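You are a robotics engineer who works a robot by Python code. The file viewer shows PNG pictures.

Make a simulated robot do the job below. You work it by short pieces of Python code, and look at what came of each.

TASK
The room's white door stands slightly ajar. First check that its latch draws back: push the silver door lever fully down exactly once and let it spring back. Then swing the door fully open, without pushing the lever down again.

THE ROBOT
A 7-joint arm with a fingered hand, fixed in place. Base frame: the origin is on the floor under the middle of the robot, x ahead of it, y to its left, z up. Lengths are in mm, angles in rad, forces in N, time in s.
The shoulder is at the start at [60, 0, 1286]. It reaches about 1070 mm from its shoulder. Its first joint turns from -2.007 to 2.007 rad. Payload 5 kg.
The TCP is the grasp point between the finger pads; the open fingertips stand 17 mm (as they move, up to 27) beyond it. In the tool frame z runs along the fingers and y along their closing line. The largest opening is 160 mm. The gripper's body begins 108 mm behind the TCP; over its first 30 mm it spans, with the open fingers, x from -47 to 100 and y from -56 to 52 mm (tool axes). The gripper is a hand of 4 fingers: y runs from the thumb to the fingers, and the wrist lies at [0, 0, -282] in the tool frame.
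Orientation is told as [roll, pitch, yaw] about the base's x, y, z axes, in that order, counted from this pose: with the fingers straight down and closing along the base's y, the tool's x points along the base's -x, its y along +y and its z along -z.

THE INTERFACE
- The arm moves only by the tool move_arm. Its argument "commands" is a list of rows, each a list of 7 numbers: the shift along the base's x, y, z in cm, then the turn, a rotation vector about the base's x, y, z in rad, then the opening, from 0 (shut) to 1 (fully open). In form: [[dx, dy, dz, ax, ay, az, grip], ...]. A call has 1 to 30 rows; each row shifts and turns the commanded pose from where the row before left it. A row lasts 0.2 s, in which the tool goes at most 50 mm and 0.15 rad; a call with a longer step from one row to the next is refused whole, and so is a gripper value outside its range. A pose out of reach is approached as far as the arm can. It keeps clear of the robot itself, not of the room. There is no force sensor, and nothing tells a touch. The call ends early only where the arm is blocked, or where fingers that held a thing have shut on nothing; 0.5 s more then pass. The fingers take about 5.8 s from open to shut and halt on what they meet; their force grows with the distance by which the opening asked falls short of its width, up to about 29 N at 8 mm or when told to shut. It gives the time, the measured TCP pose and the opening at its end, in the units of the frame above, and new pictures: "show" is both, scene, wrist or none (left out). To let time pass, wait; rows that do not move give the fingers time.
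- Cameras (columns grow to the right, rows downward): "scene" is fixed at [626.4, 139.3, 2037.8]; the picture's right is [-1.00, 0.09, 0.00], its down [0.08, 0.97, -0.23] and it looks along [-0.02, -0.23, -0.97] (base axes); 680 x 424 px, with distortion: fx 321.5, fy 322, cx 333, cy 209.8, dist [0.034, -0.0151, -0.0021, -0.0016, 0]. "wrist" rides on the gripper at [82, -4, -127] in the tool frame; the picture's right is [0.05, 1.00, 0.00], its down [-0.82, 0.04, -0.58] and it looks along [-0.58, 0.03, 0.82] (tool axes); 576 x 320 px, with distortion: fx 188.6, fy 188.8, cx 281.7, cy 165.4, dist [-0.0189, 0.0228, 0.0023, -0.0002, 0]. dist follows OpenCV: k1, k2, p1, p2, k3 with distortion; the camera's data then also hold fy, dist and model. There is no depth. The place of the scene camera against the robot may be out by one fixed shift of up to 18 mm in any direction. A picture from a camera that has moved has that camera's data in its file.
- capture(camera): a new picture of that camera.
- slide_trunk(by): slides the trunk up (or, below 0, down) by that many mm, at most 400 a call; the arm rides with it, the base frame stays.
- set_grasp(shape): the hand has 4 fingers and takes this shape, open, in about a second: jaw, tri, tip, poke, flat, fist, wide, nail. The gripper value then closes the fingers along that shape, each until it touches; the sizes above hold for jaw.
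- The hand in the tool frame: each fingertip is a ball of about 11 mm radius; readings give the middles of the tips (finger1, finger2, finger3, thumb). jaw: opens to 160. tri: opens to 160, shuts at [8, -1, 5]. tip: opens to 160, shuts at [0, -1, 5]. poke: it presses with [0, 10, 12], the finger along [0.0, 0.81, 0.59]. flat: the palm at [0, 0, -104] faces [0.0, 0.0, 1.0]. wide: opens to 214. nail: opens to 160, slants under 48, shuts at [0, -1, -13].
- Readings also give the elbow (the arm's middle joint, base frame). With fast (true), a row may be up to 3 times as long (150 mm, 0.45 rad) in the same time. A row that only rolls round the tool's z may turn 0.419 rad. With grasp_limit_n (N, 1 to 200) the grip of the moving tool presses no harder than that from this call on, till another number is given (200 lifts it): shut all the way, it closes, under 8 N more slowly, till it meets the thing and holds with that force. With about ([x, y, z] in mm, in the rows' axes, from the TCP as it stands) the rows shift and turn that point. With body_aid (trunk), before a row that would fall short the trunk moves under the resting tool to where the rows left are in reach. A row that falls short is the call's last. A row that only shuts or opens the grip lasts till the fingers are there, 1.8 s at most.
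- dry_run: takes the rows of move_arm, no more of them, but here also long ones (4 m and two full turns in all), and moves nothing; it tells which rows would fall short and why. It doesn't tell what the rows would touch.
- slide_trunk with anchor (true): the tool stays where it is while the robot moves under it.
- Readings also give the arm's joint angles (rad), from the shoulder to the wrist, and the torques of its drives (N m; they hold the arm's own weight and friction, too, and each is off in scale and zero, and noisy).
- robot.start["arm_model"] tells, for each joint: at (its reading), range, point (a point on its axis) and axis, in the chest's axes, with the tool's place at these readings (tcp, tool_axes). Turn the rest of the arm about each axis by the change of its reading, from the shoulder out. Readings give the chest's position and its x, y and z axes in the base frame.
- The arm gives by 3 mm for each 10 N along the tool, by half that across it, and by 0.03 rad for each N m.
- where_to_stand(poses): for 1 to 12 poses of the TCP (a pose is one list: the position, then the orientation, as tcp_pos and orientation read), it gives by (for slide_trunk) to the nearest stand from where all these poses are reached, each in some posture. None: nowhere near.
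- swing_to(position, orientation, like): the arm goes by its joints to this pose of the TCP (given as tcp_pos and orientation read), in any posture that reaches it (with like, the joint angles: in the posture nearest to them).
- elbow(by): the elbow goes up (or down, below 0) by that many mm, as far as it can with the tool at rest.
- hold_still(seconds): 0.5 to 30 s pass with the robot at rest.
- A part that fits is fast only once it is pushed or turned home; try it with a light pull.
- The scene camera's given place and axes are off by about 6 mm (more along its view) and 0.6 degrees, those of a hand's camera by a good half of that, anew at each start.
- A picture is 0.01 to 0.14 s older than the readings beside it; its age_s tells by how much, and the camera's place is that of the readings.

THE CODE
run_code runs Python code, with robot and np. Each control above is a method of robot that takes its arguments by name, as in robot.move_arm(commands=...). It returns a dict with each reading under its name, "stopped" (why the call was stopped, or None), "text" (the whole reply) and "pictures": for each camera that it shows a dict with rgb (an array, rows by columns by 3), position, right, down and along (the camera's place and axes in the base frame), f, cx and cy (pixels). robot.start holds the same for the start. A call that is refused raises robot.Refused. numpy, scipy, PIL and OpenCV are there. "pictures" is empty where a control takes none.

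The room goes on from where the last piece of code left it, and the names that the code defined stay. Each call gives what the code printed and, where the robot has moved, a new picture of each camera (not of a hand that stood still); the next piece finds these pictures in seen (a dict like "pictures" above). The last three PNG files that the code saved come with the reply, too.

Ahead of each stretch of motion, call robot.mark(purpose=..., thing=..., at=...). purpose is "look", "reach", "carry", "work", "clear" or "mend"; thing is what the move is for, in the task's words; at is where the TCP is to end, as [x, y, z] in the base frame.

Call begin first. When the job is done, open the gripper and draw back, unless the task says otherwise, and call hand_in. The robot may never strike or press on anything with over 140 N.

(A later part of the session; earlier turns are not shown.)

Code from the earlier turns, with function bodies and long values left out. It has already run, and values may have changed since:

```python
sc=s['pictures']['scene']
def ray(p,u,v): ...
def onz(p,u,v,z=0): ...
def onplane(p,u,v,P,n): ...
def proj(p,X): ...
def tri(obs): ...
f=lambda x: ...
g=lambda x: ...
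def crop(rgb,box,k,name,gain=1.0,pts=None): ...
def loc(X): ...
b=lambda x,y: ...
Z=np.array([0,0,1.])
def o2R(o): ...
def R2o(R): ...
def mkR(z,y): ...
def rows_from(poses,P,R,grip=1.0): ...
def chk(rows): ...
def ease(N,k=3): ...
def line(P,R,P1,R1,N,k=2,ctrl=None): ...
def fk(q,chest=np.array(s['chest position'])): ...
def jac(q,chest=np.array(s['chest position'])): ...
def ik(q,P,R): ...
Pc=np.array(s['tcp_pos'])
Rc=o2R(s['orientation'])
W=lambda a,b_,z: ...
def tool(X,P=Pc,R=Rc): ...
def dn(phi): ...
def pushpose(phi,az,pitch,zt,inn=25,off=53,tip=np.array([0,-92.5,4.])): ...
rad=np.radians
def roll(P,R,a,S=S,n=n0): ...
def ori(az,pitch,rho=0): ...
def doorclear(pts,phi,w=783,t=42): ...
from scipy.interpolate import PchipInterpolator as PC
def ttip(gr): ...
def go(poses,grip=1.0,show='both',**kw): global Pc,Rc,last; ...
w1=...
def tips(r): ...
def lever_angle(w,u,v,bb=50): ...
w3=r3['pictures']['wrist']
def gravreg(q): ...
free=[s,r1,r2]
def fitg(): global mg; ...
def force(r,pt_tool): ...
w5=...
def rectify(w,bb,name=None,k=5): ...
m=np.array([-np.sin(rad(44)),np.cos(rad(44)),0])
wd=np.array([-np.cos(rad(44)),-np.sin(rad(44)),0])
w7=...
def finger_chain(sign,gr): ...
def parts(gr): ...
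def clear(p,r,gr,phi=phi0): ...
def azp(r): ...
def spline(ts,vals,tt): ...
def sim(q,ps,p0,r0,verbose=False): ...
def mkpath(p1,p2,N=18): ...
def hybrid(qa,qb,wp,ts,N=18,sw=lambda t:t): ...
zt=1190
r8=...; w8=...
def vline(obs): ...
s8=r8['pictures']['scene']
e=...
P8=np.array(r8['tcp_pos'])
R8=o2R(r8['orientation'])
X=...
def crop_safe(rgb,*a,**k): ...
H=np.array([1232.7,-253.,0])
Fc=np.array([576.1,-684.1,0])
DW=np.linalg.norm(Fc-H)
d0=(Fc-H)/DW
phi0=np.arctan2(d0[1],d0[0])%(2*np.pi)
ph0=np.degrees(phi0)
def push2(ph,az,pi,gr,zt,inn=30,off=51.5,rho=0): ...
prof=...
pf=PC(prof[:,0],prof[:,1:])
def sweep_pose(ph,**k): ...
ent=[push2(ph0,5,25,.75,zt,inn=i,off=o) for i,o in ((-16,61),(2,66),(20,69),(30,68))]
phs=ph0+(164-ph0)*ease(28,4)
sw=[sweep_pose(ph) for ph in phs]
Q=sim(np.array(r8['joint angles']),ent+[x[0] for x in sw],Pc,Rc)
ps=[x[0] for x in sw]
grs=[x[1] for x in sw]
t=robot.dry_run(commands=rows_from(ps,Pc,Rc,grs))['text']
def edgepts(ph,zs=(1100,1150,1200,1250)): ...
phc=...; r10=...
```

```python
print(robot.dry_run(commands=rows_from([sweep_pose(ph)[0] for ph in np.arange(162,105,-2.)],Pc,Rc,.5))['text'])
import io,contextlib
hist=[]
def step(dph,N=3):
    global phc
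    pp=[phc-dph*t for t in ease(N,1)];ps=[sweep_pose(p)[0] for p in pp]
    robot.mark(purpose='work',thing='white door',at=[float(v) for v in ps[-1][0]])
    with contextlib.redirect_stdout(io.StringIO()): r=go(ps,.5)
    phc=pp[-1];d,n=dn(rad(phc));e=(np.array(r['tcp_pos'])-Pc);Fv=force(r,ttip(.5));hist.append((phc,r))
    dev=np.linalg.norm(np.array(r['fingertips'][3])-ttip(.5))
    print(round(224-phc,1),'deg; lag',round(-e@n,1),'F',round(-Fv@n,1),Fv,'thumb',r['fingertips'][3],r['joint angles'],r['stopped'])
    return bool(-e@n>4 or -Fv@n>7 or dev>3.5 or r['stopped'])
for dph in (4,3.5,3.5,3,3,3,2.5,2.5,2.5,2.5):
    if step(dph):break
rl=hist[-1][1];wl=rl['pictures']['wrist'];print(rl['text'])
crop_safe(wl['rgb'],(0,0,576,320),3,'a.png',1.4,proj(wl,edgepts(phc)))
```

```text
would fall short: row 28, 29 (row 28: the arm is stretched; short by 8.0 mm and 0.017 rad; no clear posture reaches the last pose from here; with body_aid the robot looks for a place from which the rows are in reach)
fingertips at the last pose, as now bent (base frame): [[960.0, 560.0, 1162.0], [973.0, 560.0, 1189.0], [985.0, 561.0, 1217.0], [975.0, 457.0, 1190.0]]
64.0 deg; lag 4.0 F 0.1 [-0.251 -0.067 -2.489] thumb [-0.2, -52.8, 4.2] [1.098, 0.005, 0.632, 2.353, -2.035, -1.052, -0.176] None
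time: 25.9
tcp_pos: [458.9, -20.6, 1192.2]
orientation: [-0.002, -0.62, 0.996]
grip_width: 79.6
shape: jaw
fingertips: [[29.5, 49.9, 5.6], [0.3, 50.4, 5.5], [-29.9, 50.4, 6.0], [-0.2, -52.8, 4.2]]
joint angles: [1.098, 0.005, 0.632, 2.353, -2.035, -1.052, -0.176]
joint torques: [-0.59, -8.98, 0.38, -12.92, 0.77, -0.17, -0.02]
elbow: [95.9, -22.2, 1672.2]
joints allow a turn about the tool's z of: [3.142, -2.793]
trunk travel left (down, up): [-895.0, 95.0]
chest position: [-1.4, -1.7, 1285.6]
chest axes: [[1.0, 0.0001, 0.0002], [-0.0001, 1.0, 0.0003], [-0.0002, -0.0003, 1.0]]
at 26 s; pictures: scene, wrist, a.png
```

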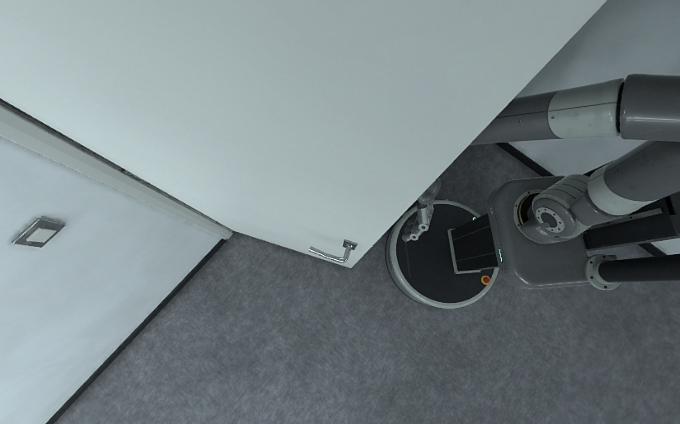

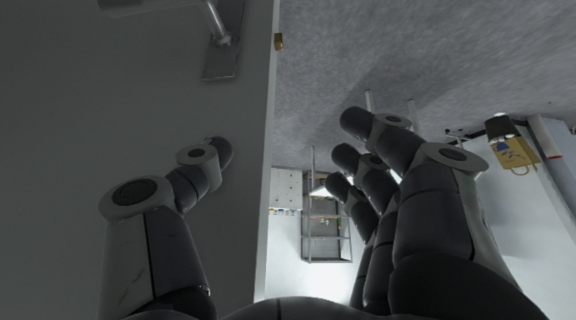

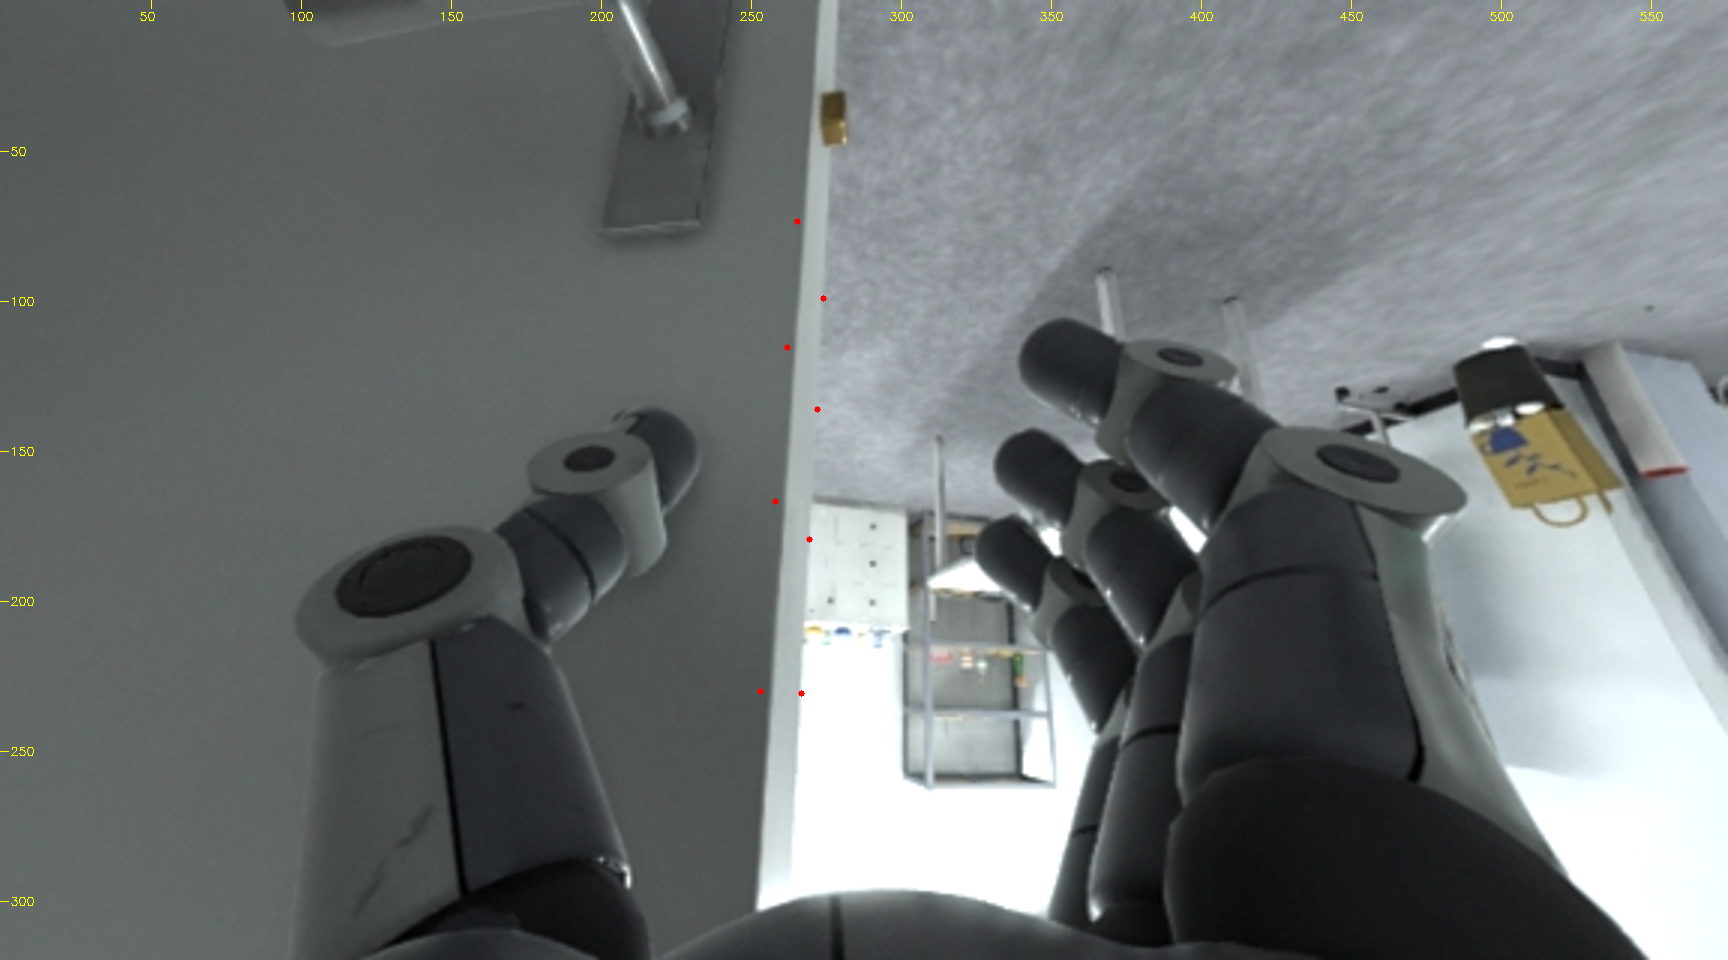

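```python
def step(dph,N=3):
    global phc
    pp=[phc-dph*t for t in ease(N,1)];ps=[sweep_pose(p)[0] for p in pp]
    robot.mark(purpose='work',thing='white door',at=[float(v) for v in ps[-1][0]])
    with contextlib.redirect_stdout(io.StringIO()): r=go(ps,.5)
    phc=pp[-1];d,n=dn(rad(phc));e=(np.array(r['tcp_pos'])-Pc);Fv=force(r,ttip(.5));hist.append((phc,r))
    dev=np.linalg.norm(np.array(r['fingertips'][3])-ttip(.5))
    print(round(224-phc,1),'deg; lag',round(-e@n,1),'F',round(-Fv@n,1),Fv,'thumb',r['fingertips'][3],r['joint angles'],r['stopped'])
    return bool(np.linalg.norm(e)>7.5 or -Fv@n>6 or dev>3.5 or r['stopped'])
for dph in (4,4,3.5,3.5,3,3,3,2.5,2.5,2.5):
    if step(dph):break
rl=hist[-1][1];wl=rl['pictures']['wrist'];print(rl['text'])
crop_safe(wl['rgb'],(0,0,576,320),3,'a.png',1.4,proj(wl,edgepts(phc)))
```

```text
68.0 deg; lag 1.5 F -1.4 [ 1.484  0.871 -4.516] thumb [-0.2, -52.8, 4.2] [1.005, -0.03, 0.696, 2.382, -1.969, -0.934, -0.113] None
72.0 deg; lag 1.8 F 1.2 [-1.065 -0.809 -1.775] thumb [-0.2, -52.8, 4.2] [0.916, -0.026, 0.764, 2.391, -1.906, -0.794, -0.068] None
75.5 deg; lag 2.9 F 1.4 [-1.153 -0.988 -3.604] thumb [-0.2, -52.8, 4.2] [0.838, 0.016, 0.826, 2.379, -1.861, -0.642, -0.056] None
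79.0 deg; lag 1.9 F -1.0 [ 1.271  0.29  -5.372] thumb [-0.2, -52.8, 4.2] [0.864, 0.096, 0.998, 2.353, -1.827, -0.445, -0.075] None
82.0 deg; lag 1.7 F -0.4 [ 0.56   0.078 -4.593] thumb [-0.2, -52.8, 4.2] [0.756, 0.204, 1.019, 2.306, -1.803, -0.241, -0.131] None
85.0 deg; lag 0.8 F 13.7 [-13.982  -6.042  10.377] thumb [-0.3, -51.7, 3.6] [0.86, 0.51, 1.325, 2.257, -1.833, 0.194, -0.365] None
time: 32.8
tcp_pos: [592.1, 241.9, 1194.0]
orientation: [-0.003, -0.808, 0.694]
grip_width: 79.5
shape: jaw
fingertips: [[29.5, 49.9, 5.6], [0.3, 50.4, 5.5], [-29.9, 50.4, 6.0], [-0.3, -51.7, 3.6]]
joint angles: [0.86, 0.51, 1.325, 2.257, -1.833, 0.194, -0.365]
joint torques: [-0.49, -11.98, 4.33, -13.19, -0.08, -0.64, 0.0]
elbow: [218.7, -123.7, 1618.8]
joints allow a turn about the tool's z of: [4.538, -3.84]
trunk travel left (down, up): [-895.0, 95.0]
chest position: [0.7, 0.2, 1284.5]
chest axes: [[1.0, 0.0001, 0.0001], [-0.0001, 1.0, 0.0001], [-0.0001, -0.0001, 1.0]]
at 33 s; pictures: scene, wrist, a.png
```

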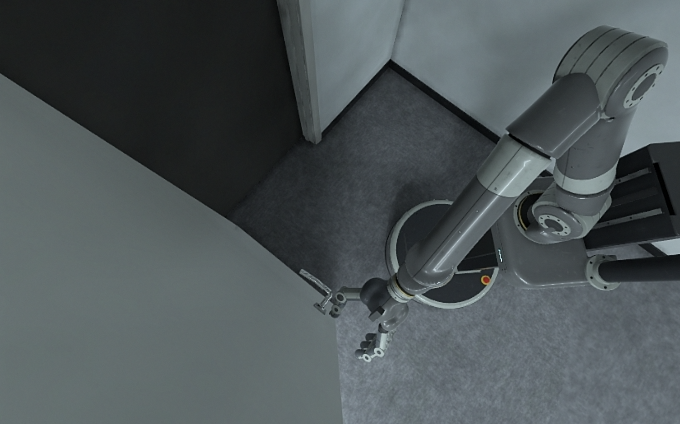

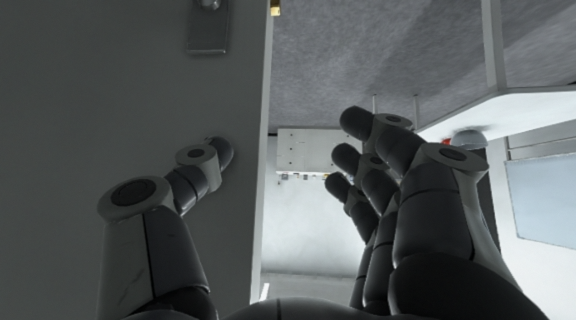

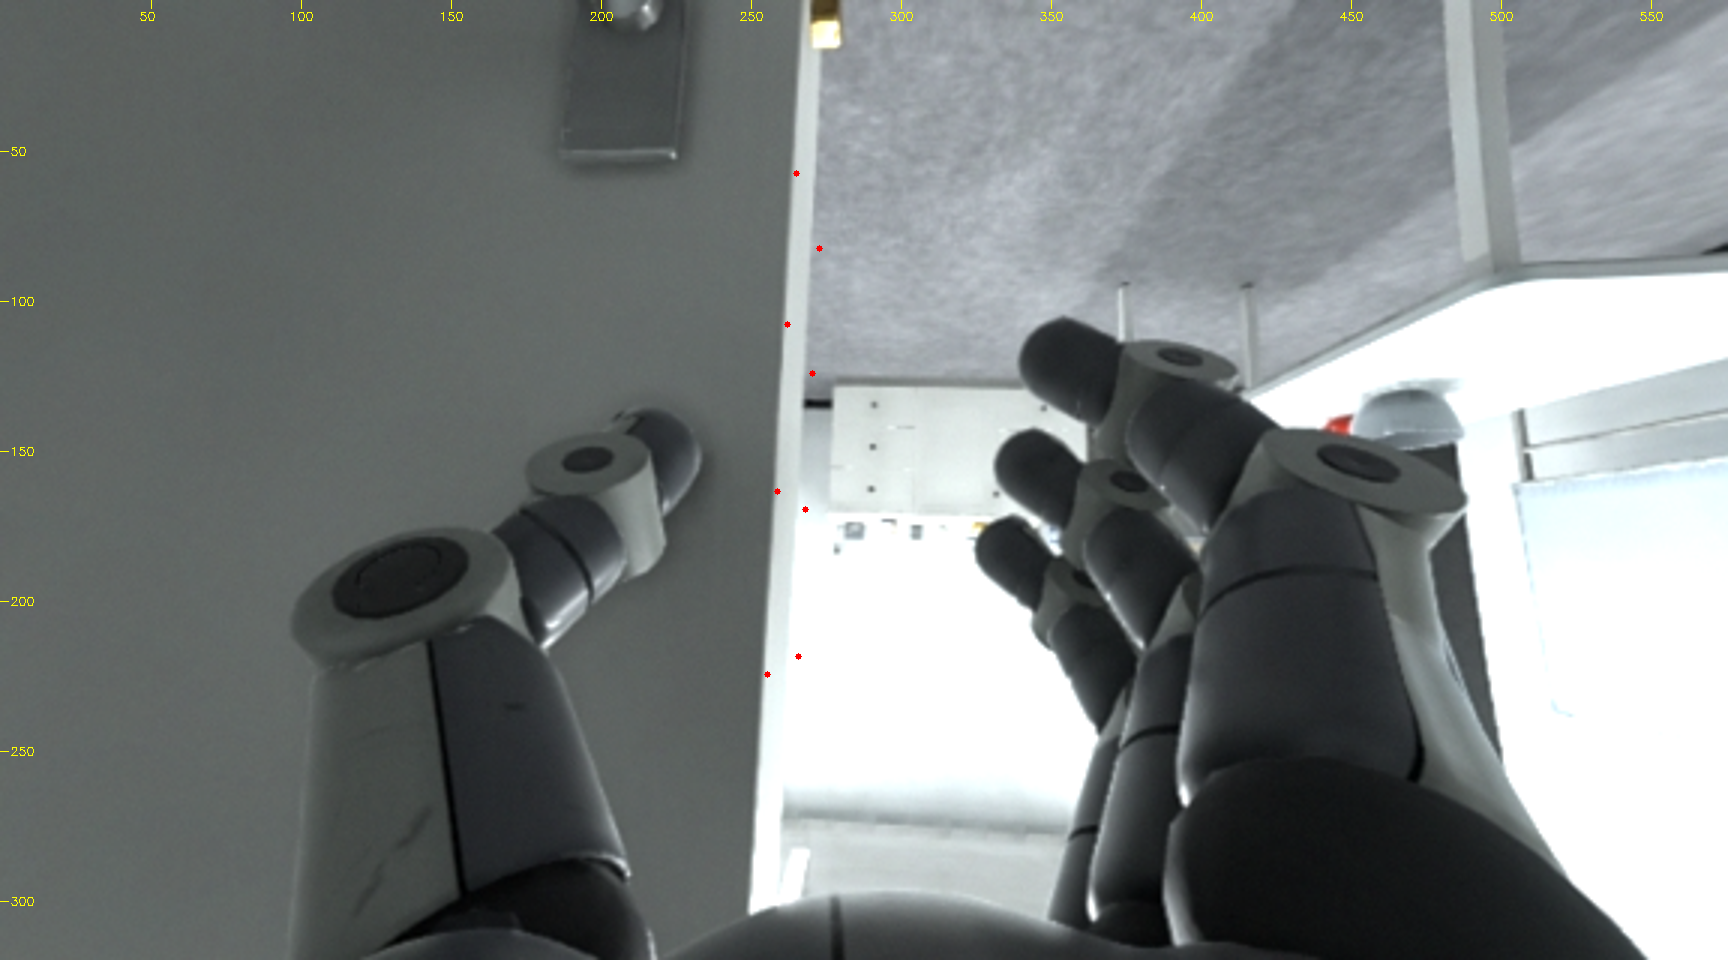

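```python
for ph,r in [(164,r10)]+hist: print(224-ph,r['joint torques'],(np.array(r['joint torques'])-gravreg(r['joint angles'])@mg).round(2))
def door_angle(sp,u,v):
    X=onz(sp,u,v,8)-H;return np.degrees(np.arctan2(X[1],X[0])),np.linalg.norm(X[:2])
ra=hist[-1][1]
step(0.7,2)
rl=hist[-1][1];wl=rl['pictures']['wrist'];print(rl['text'],(np.array(rl['joint torques'])-gravreg(rl['joint angles'])@mg).round(2))
crop_safe(wl['rgb'],(0,0,576,320),3,'a.png',1.4,proj(wl,edgepts(phc)))
im=np.hstack([x['pictures']['scene']['rgb'][250:424,280:400] for x in (ra,rl)]);crop_safe(im,(0,0,240,174),6,'b.png',1.5)
```

```text
60 [-0.64, -9.93, 0.45, -13.66, 0.77, -0.23, 0.04] [-0.64  1.56  0.04 -3.08  0.19 -0.08  0.04]
64.0 [-0.59, -8.98, 0.38, -12.92, 0.77, -0.17, -0.02] [-0.59  1.13  0.34 -2.32  0.19 -0.05 -0.02]
68.0 [0.23, -7.9, -0.53, -13.28, 0.65, -0.18, -0.02] [ 0.23  1.09 -0.26 -2.53  0.09 -0.1  -0.02]
72.0 [-0.62, -7.24, 0.16, -13.31, 0.7, -0.1, 0.0] [-0.62  1.29  0.41 -2.5   0.18 -0.05 -0.  ]
75.5 [-0.53, -7.87, 0.35, -14.13, 0.69, -0.13, -0.09] [-0.53  0.88  0.19 -3.33  0.23 -0.09 -0.09]
79.0 [0.05, -7.94, 0.94, -13.56, 0.51, -0.26, -0.03] [ 0.05  0.39 -0.19 -2.78  0.16 -0.2  -0.03]
82.0 [-0.24, -10.72, 2.04, -13.59, 0.33, -0.37, 0.0] [-0.24 -0.67 -0.46 -2.9   0.13 -0.26 -0.  ]
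85.0 [-0.49, -11.98, 4.33, -13.19, -0.08, -0.64, 0.0] [-0.49 -1.22 -2.67 -3.34  0.08 -0.33 -0.  ]
85.7 deg; lag 0.2 F 11.4 [-11.801  -4.688   8.304] thumb [-0.7, -52.7, 3.9] [0.831, 0.557, 1.332, 2.243, -1.93, 0.262, -0.304] None
time: 33.7
tcp_pos: [599.1, 249.7, 1193.4]
orientation: [0.0, -0.816, 0.678]
grip_width: 79.9
shape: jaw
fingertips: [[29.5, 49.9, 5.6], [0.3, 50.4, 5.5], [-29.9, 50.4, 6.0], [-0.7, -52.7, 3.9]]
joint angles: [0.831, 0.557, 1.332, 2.243, -1.93, 0.262, -0.304]
joint torques: [-0.49, -12.38, 5.41, -12.96, -0.27, -0.4, 0.06]
elbow: [227.1, -132.4, 1611.4]
joints allow a turn about the tool's z of: [4.363, -3.84]
trunk travel left (down, up): [-895.0, 95.0]
chest position: [0.8, 0.1, 1284.5]
chest axes: [[1.0, -0.0001, 0.0], [0.0001, 1.0, 0.0002], [0.0, -0.0002, 1.0]] [-0.49 -0.99 -2.24 -3.32 -0.04 -0.13  0.06]
at 34 s; pictures: scene, wrist, a.png, b.png
```

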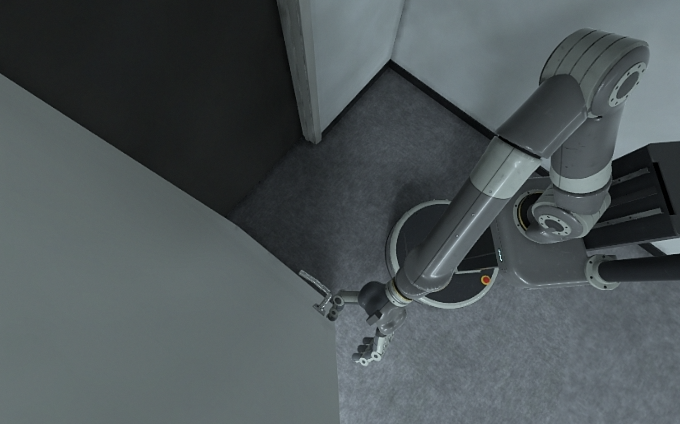

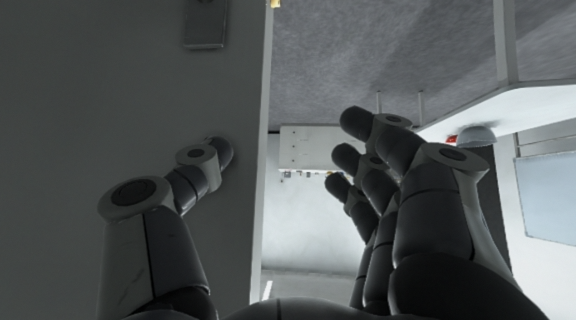

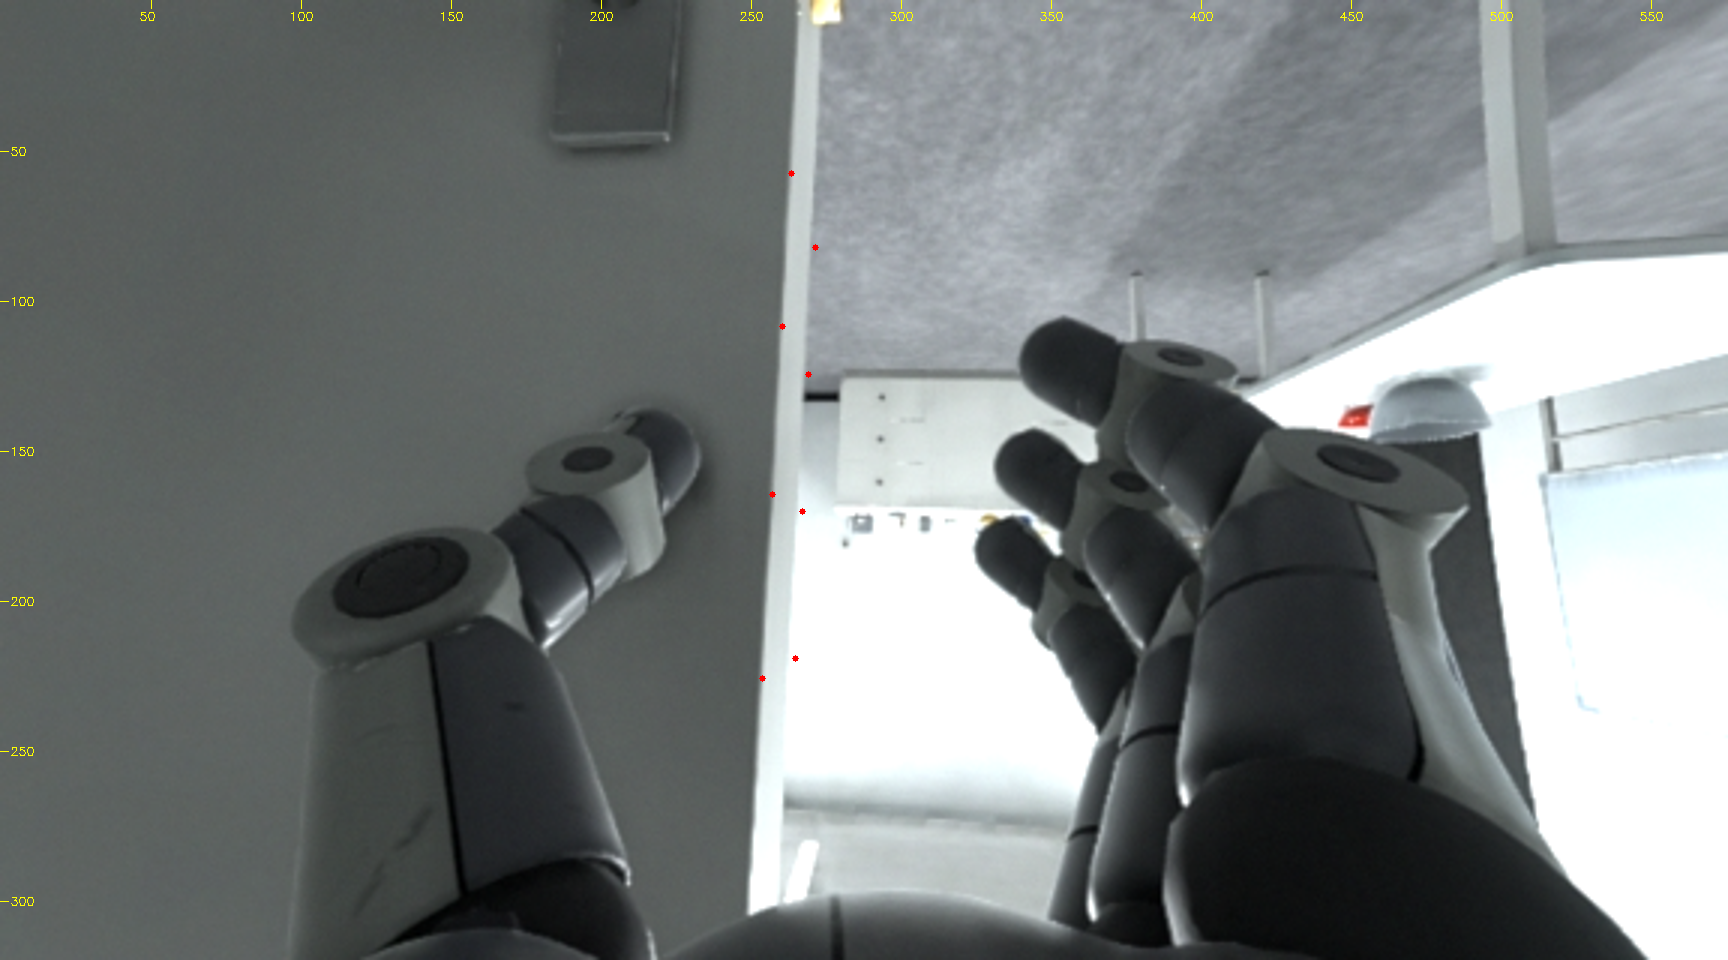

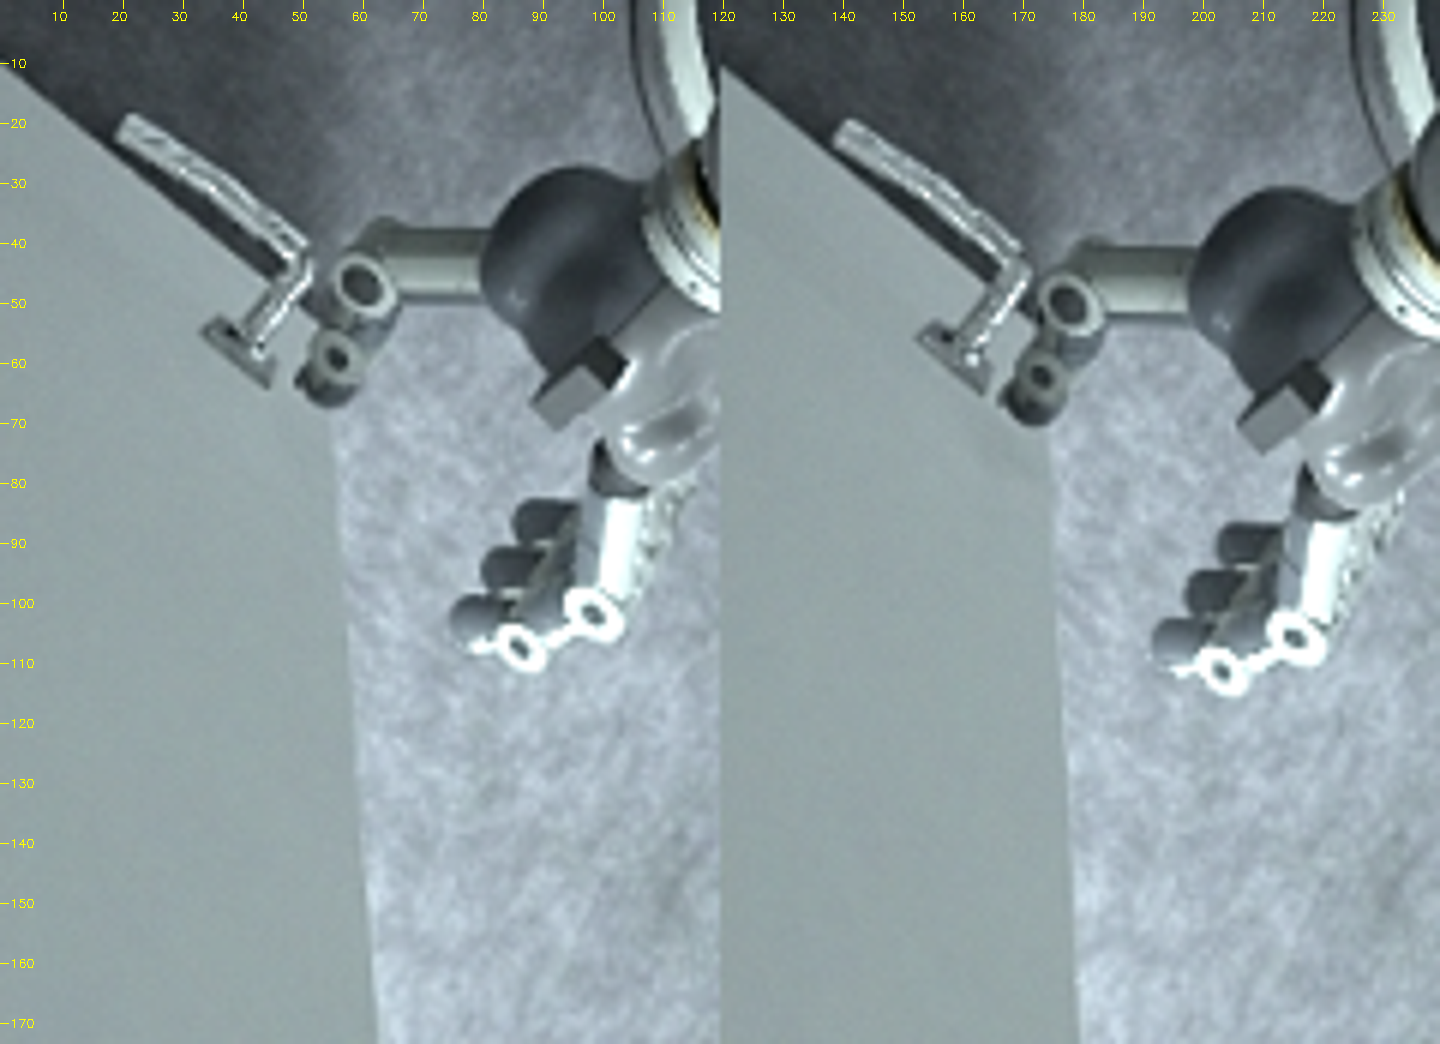

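```python
print(robot.dry_run(commands=rows_from([sweep_pose(ph)[0] for ph in np.arange(136,105,-2.)],Pc,Rc,.5))['text'])
def step(dph,N=3):
    global phc
    F0=force(hist[-1][1],ttip(.5))
    pp=[phc-dph*t for t in ease(N,1)];ps=[sweep_pose(p)[0] for p in pp]
    robot.mark(purpose='work',thing='white door',at=[float(v) for v in ps[-1][0]])
    with contextlib.redirect_stdout(io.StringIO()): r=go(ps,.5)
    phc=pp[-1];d,n=dn(rad(phc));e=(np.array(r['tcp_pos'])-Pc);Fv=force(r,ttip(.5));hist.append((phc,r))
    dev=np.linalg.norm(np.array(r['fingertips'][3])-ttip(.5))
    print(round(224-phc,1),'deg; lag',round(-e@n,1),'F',round(-Fv@n,1),'thumb',r['fingertips'][3],r['joint angles'],r['joint torques'],r['stopped'])
    return bool(np.linalg.norm(e)>6 or (-(Fv-F0)@n>7 and -e@n>2.5) or dev>3.5 or r['stopped'])
for dph in (2.5,2.5,2.3,2.3,2.3,2.3,2.3,2.3,2.3):
    if step(dph):break
rl=hist[-1][1];wl=rl['pictures']['wrist'];print(rl['text'])
crop_safe(wl['rgb'],(0,0,576,320),3,'a.png',1.4,proj(wl,edgepts(phc)))
```

```text
would fall short: row 15, 16 (row 15: the arm is stretched; short by 10.0 mm and 0.017 rad; no clear posture reaches the last pose from here; with body_aid the robot looks for a place from which the rows are in reach)
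fingertips at the last pose, as now bent (base frame): [[960.0, 560.0, 1162.0], [972.0, 560.0, 1190.0], [984.0, 561.0, 1217.0], [974.0, 457.0, 1191.0]]
88.2 deg; lag 0.4 F 11.6 thumb [-0.7, -52.7, 3.9] [0.71, 0.653, 1.314, 2.189, -2.112, 0.44, -0.192] [-0.12, -14.07, 6.08, -12.11, -0.48, -0.31, 0.02] None
90.7 deg; lag 1.4 F 11.4 thumb [-0.7, -52.7, 3.9] [0.588, 0.71, 1.265, 2.121, -2.208, 0.555, -0.14] [0.01, -15.85, 6.5, -11.73, -0.6, -0.32, 0.03] None
93.0 deg; lag -0.2 F 11.1 thumb [-0.7, -52.7, 3.9] [0.471, 0.763, 1.215, 2.04, -2.274, 0.654, -0.101] [-0.28, -18.18, 6.85, -12.05, -0.76, -0.24, 0.01] None
95.3 deg; lag 0.2 F 9.4 thumb [-0.7, -52.7, 3.9] [0.361, 0.805, 1.164, 1.96, -2.334, 0.745, -0.068] [-0.33, -20.34, 7.37, -11.36, -0.84, -0.29, 0.04] None
97.6 deg; lag 1.2 F 8.6 thumb [-0.7, -52.7, 3.9] [0.248, 0.843, 1.105, 1.862, -2.365, 0.833, -0.058] [0.1, -22.42, 7.46, -11.56, -0.93, -0.23, 0.03] None
99.9 deg; lag 12.0 F 37.7 thumb [0.1, -57.5, 4.3] [0.136, 0.885, 1.065, 1.765, -2.375, 0.958, -0.054] [1.18, -27.58, 8.09, -24.69, -4.75, -2.95, -0.77] None
time: 39.6
tcp_pos: [734.8, 386.8, 1192.2]
orientation: [0.01, -0.996, 0.28]
grip_width: 82.8
shape: jaw
fingertips: [[29.5, 49.9, 5.6], [0.3, 50.4, 5.5], [-29.9, 50.4, 6.0], [0.1, -57.5, 4.3]]
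joint angles: [0.136, 0.885, 1.065, 1.765, -2.375, 0.958, -0.054]
joint torques: [1.18, -27.58, 8.09, -24.69, -4.75, -2.95, -0.77]
elbow: [371.8, -8.0, 1517.0]
joints allow a turn about the tool's z of: [3.665, -4.538]
trunk travel left (down, up): [-895.0, 95.0]
chest position: [-2.9, -0.8, 1284.3]
chest axes: [[1.0, 0.0001, 0.0023], [-0.0001, 1.0, 0.0007], [-0.0023, -0.0007, 1.0]]
at 40 s; pictures: scene, wrist, a.png
```

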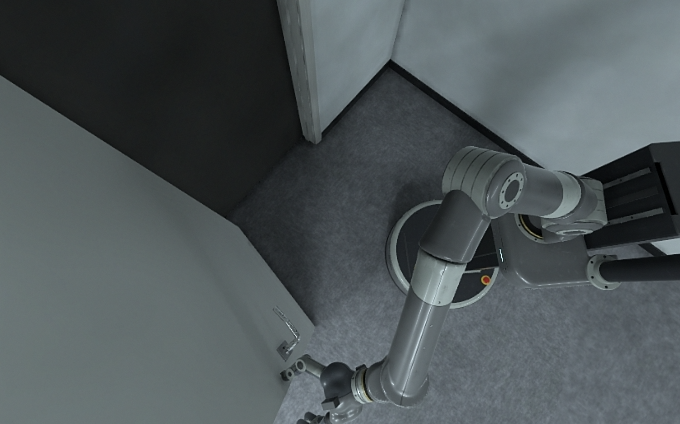

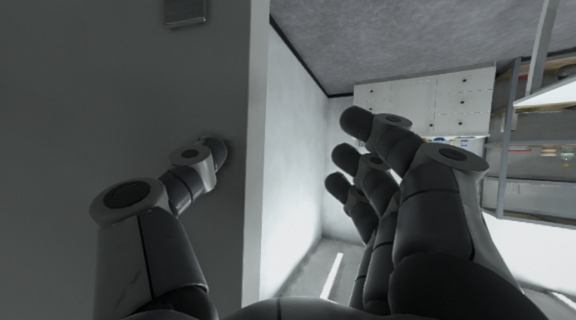

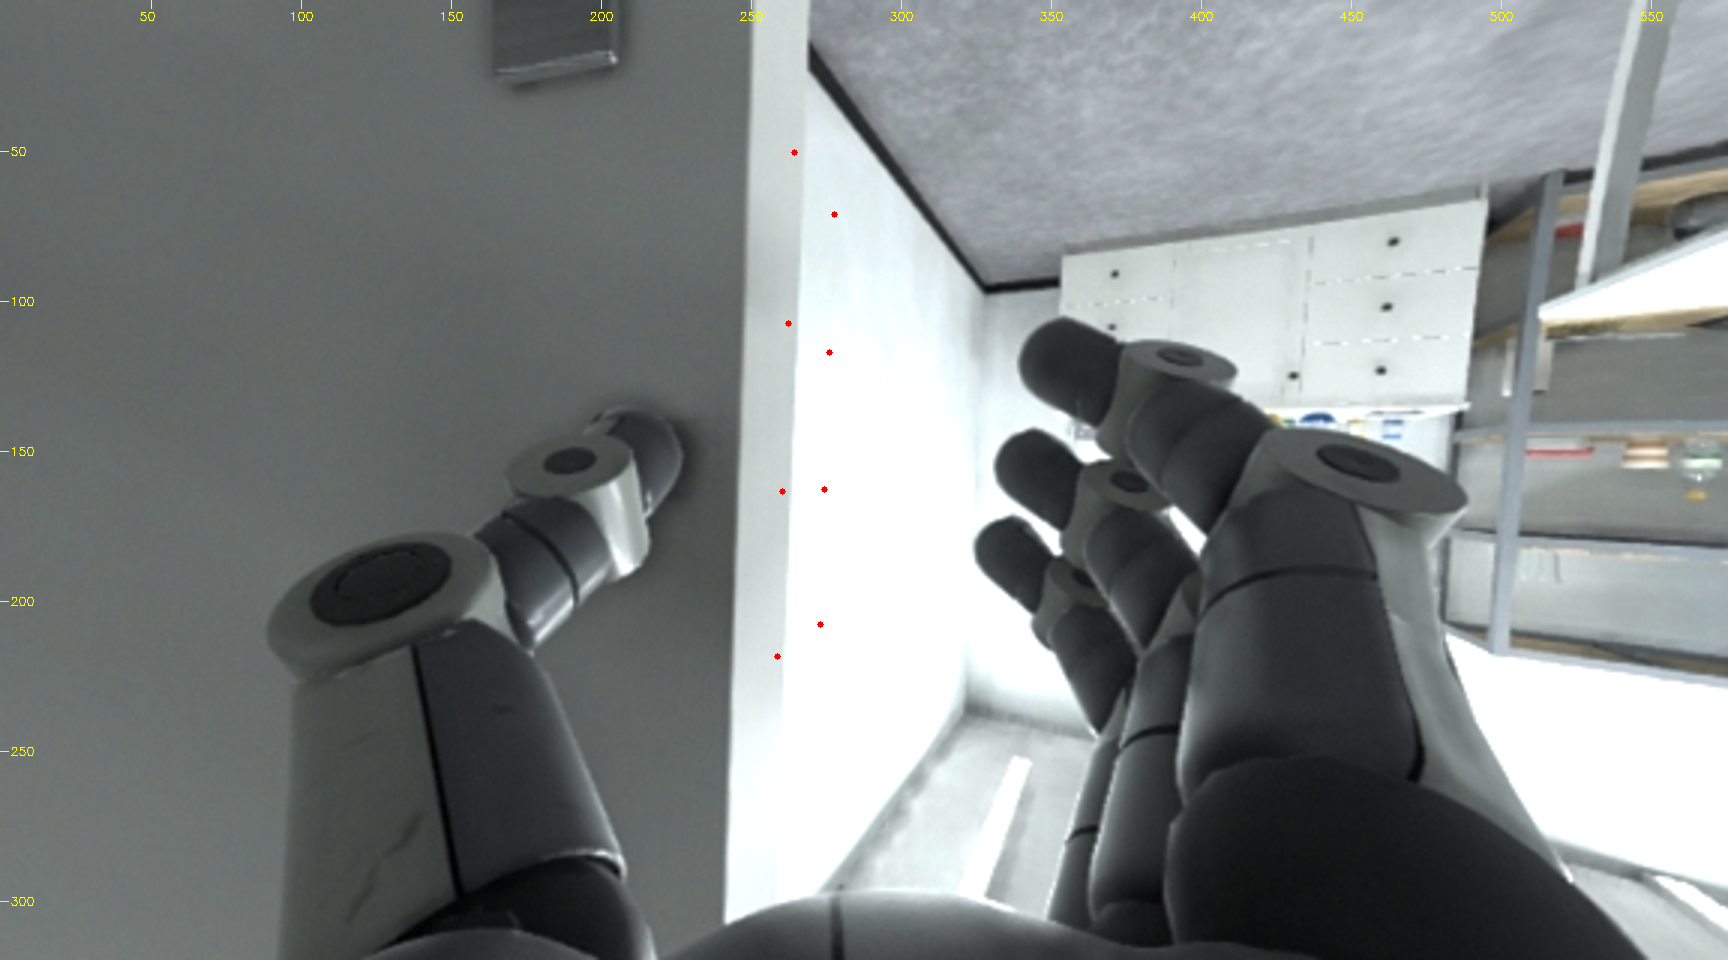

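```python
r_stop=rl
d,n=dn(rad(phc));back=-(n*0.6+Rc[:,2]*0.4);back/=np.linalg.norm(back)
ps=[(Pc-n*x,Rc) for x in (6,12,18,26)]
ps+=[(Pc-n*26+back*150*t,Rc) for t in ease(11,1)]
grs=[.5]*3+list(np.linspace(.5,1,13)[1:])
print(np.array([clear(p,r,gr,rad(phc+1.3)) for (p,r),gr in zip(ps,grs)]).T[:3])
t=robot.dry_run(commands=rows_from(ps,Pc,Rc,grs))['text'];print(t)
if t.startswith('every'):
    robot.mark(purpose='clear',thing='white door',at=[float(v) for v in ps[-1][0]])
    r12=go(ps,grs)
    s12=robot.capture(camera='scene')['pictures']['scene']
    im=np.hstack([x['rgb'][280:424,240:340] for x in (hist[-2][1]['pictures']['scene'],r_stop['pictures']['scene'],s12)]);crop_safe(im,(0,0,300,144),6,'b.png',1.6)
    w12=r12['pictures']['wrist'];crop_safe(w12['rgb'],(0,0,576,320),3,'a.png',1.4,proj(w12,edgepts(phc+1.3)))
```

```text
[[-12.  -6.   0.   9.  17.  33.  48.  64.  79.  95. 110. 125. 141. 156.
  164.]
 [ 55.  55.  55.  58.  62.  67.  72.  79.  88.  98. 109. 121. 133. 145.
  152.]
 [ 59.  65.  71.  79.  86. 100. 115. 129. 144. 158. 172. 187. 201. 216.
  223.]]
every row is in reach
fingertips at the last pose, as now bent (base frame): [[569.0, 350.0, 1199.0], [584.0, 355.0, 1224.0], [599.0, 360.0, 1249.0], [617.0, 253.0, 1226.0]]
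15 rows; max step 15.000000000000082 0.0
time: 43.1
tcp_pos: [595.9, 306.3, 1227.1]
orientation: [0.001, -1.004, 0.338]
grip_width: 160.0
shape: jaw
fingertips: [[29.9, 90.8, 6.2], [-0.4, 91.2, 5.7], [-30.3, 91.0, 6.3], [-0.7, -93.4, 4.9]]
joint angles: [0.545, 0.593, 1.37, 2.285, -2.416, 0.944, 0.183]
joint torques: [-0.62, -13.48, 5.06, -12.81, -0.85, 0.27, -0.01]
elbow: [273.1, -82.4, 1603.9]
joints allow a turn about the tool's z of: [3.665, -3.84]
trunk travel left (down, up): [-895.0, 95.0]
chest position: [1.3, -0.2, 1285.6]
chest axes: [[1.0, 0.0, 0.0], [0.0, 1.0, -0.0002], [0.0, 0.0002, 1.0]]
stopped None | err [-0.219 -0.755  0.917] [ 0.001 -0.002  0.001]
at 43 s; pictures: scene, wrist, b.png, a.png
```

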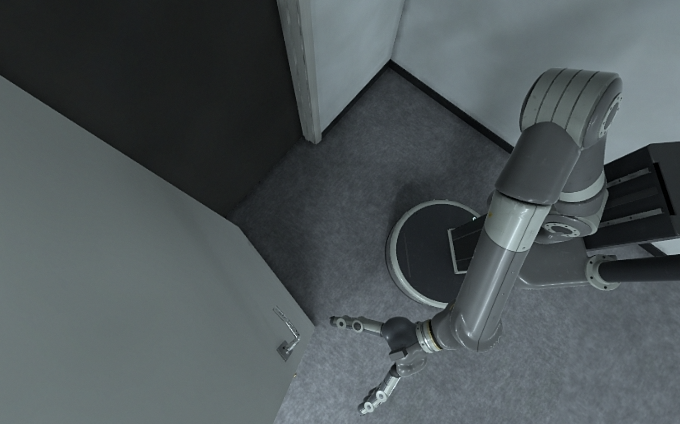

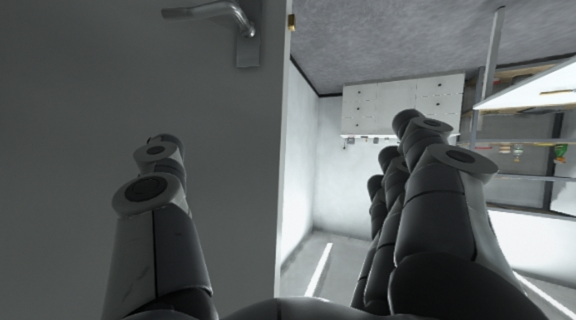

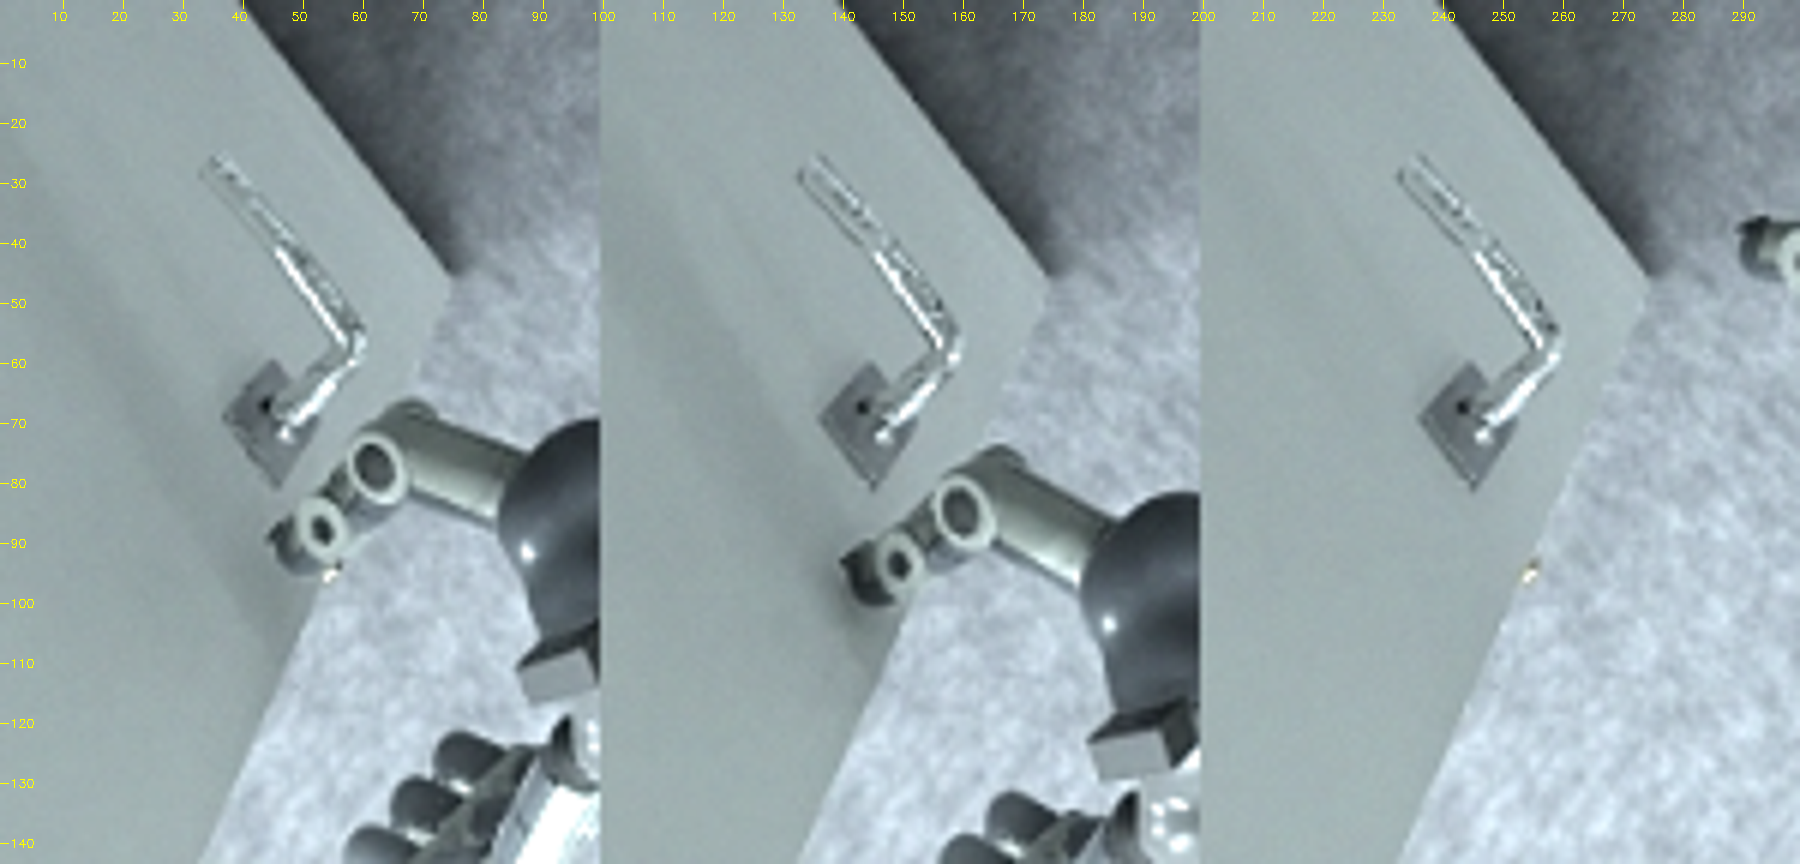

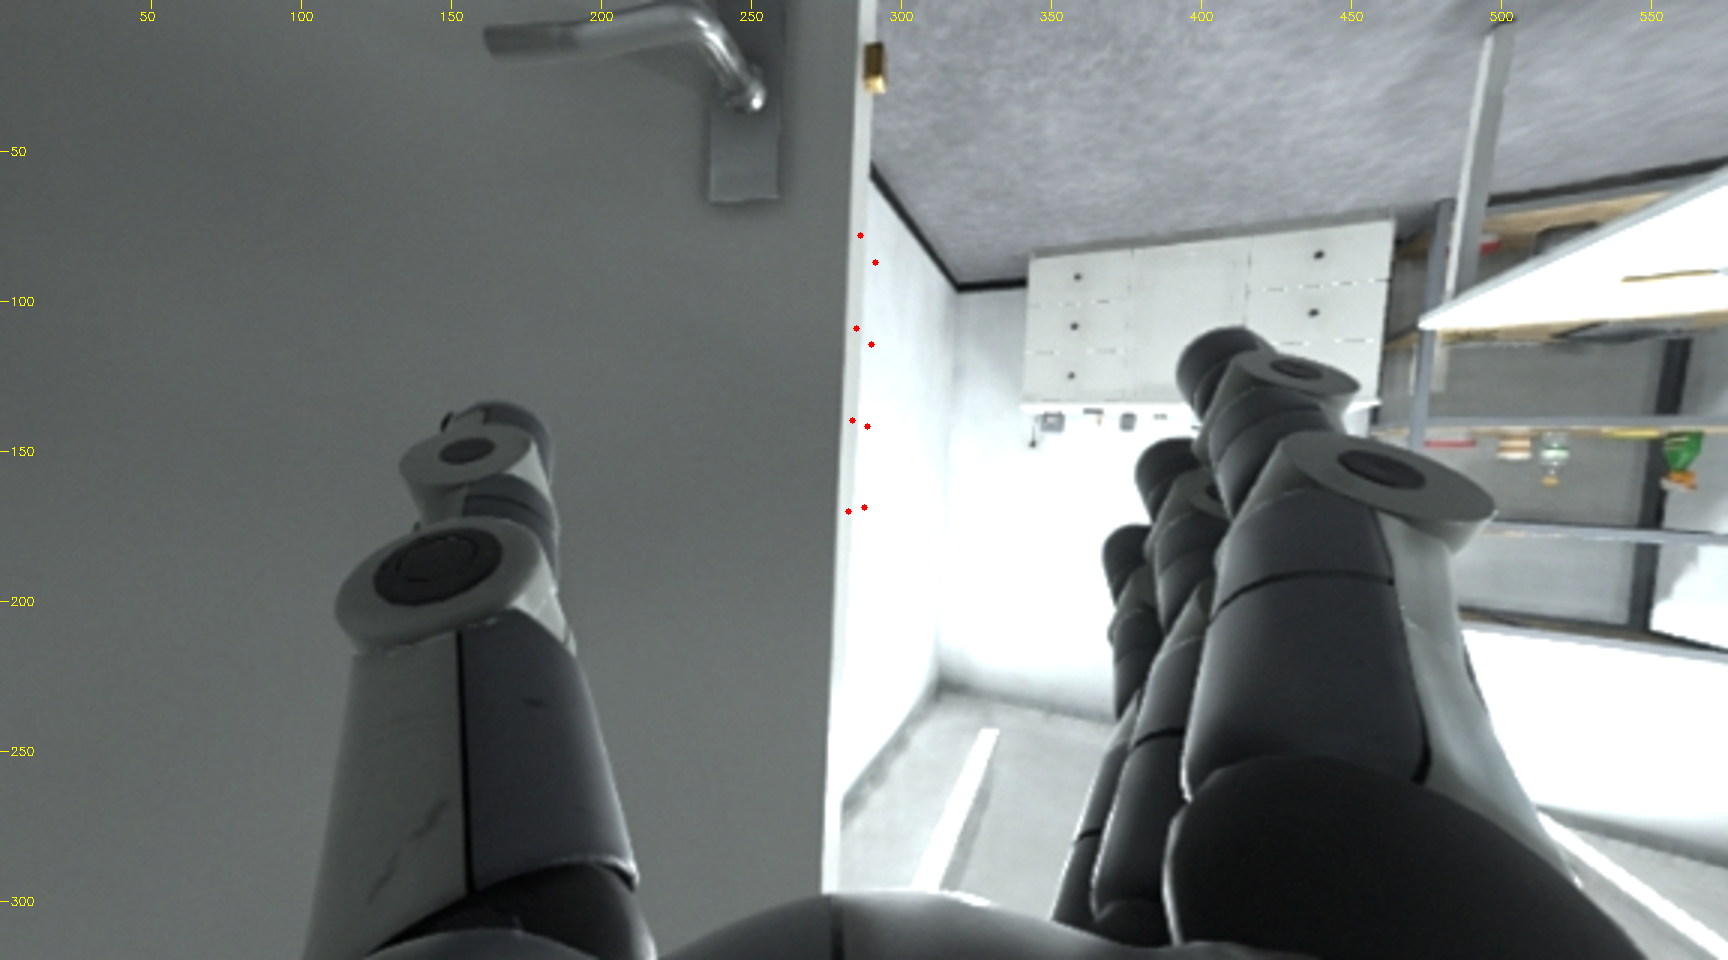

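Request:
hand_in()

```text
Handed in.
```

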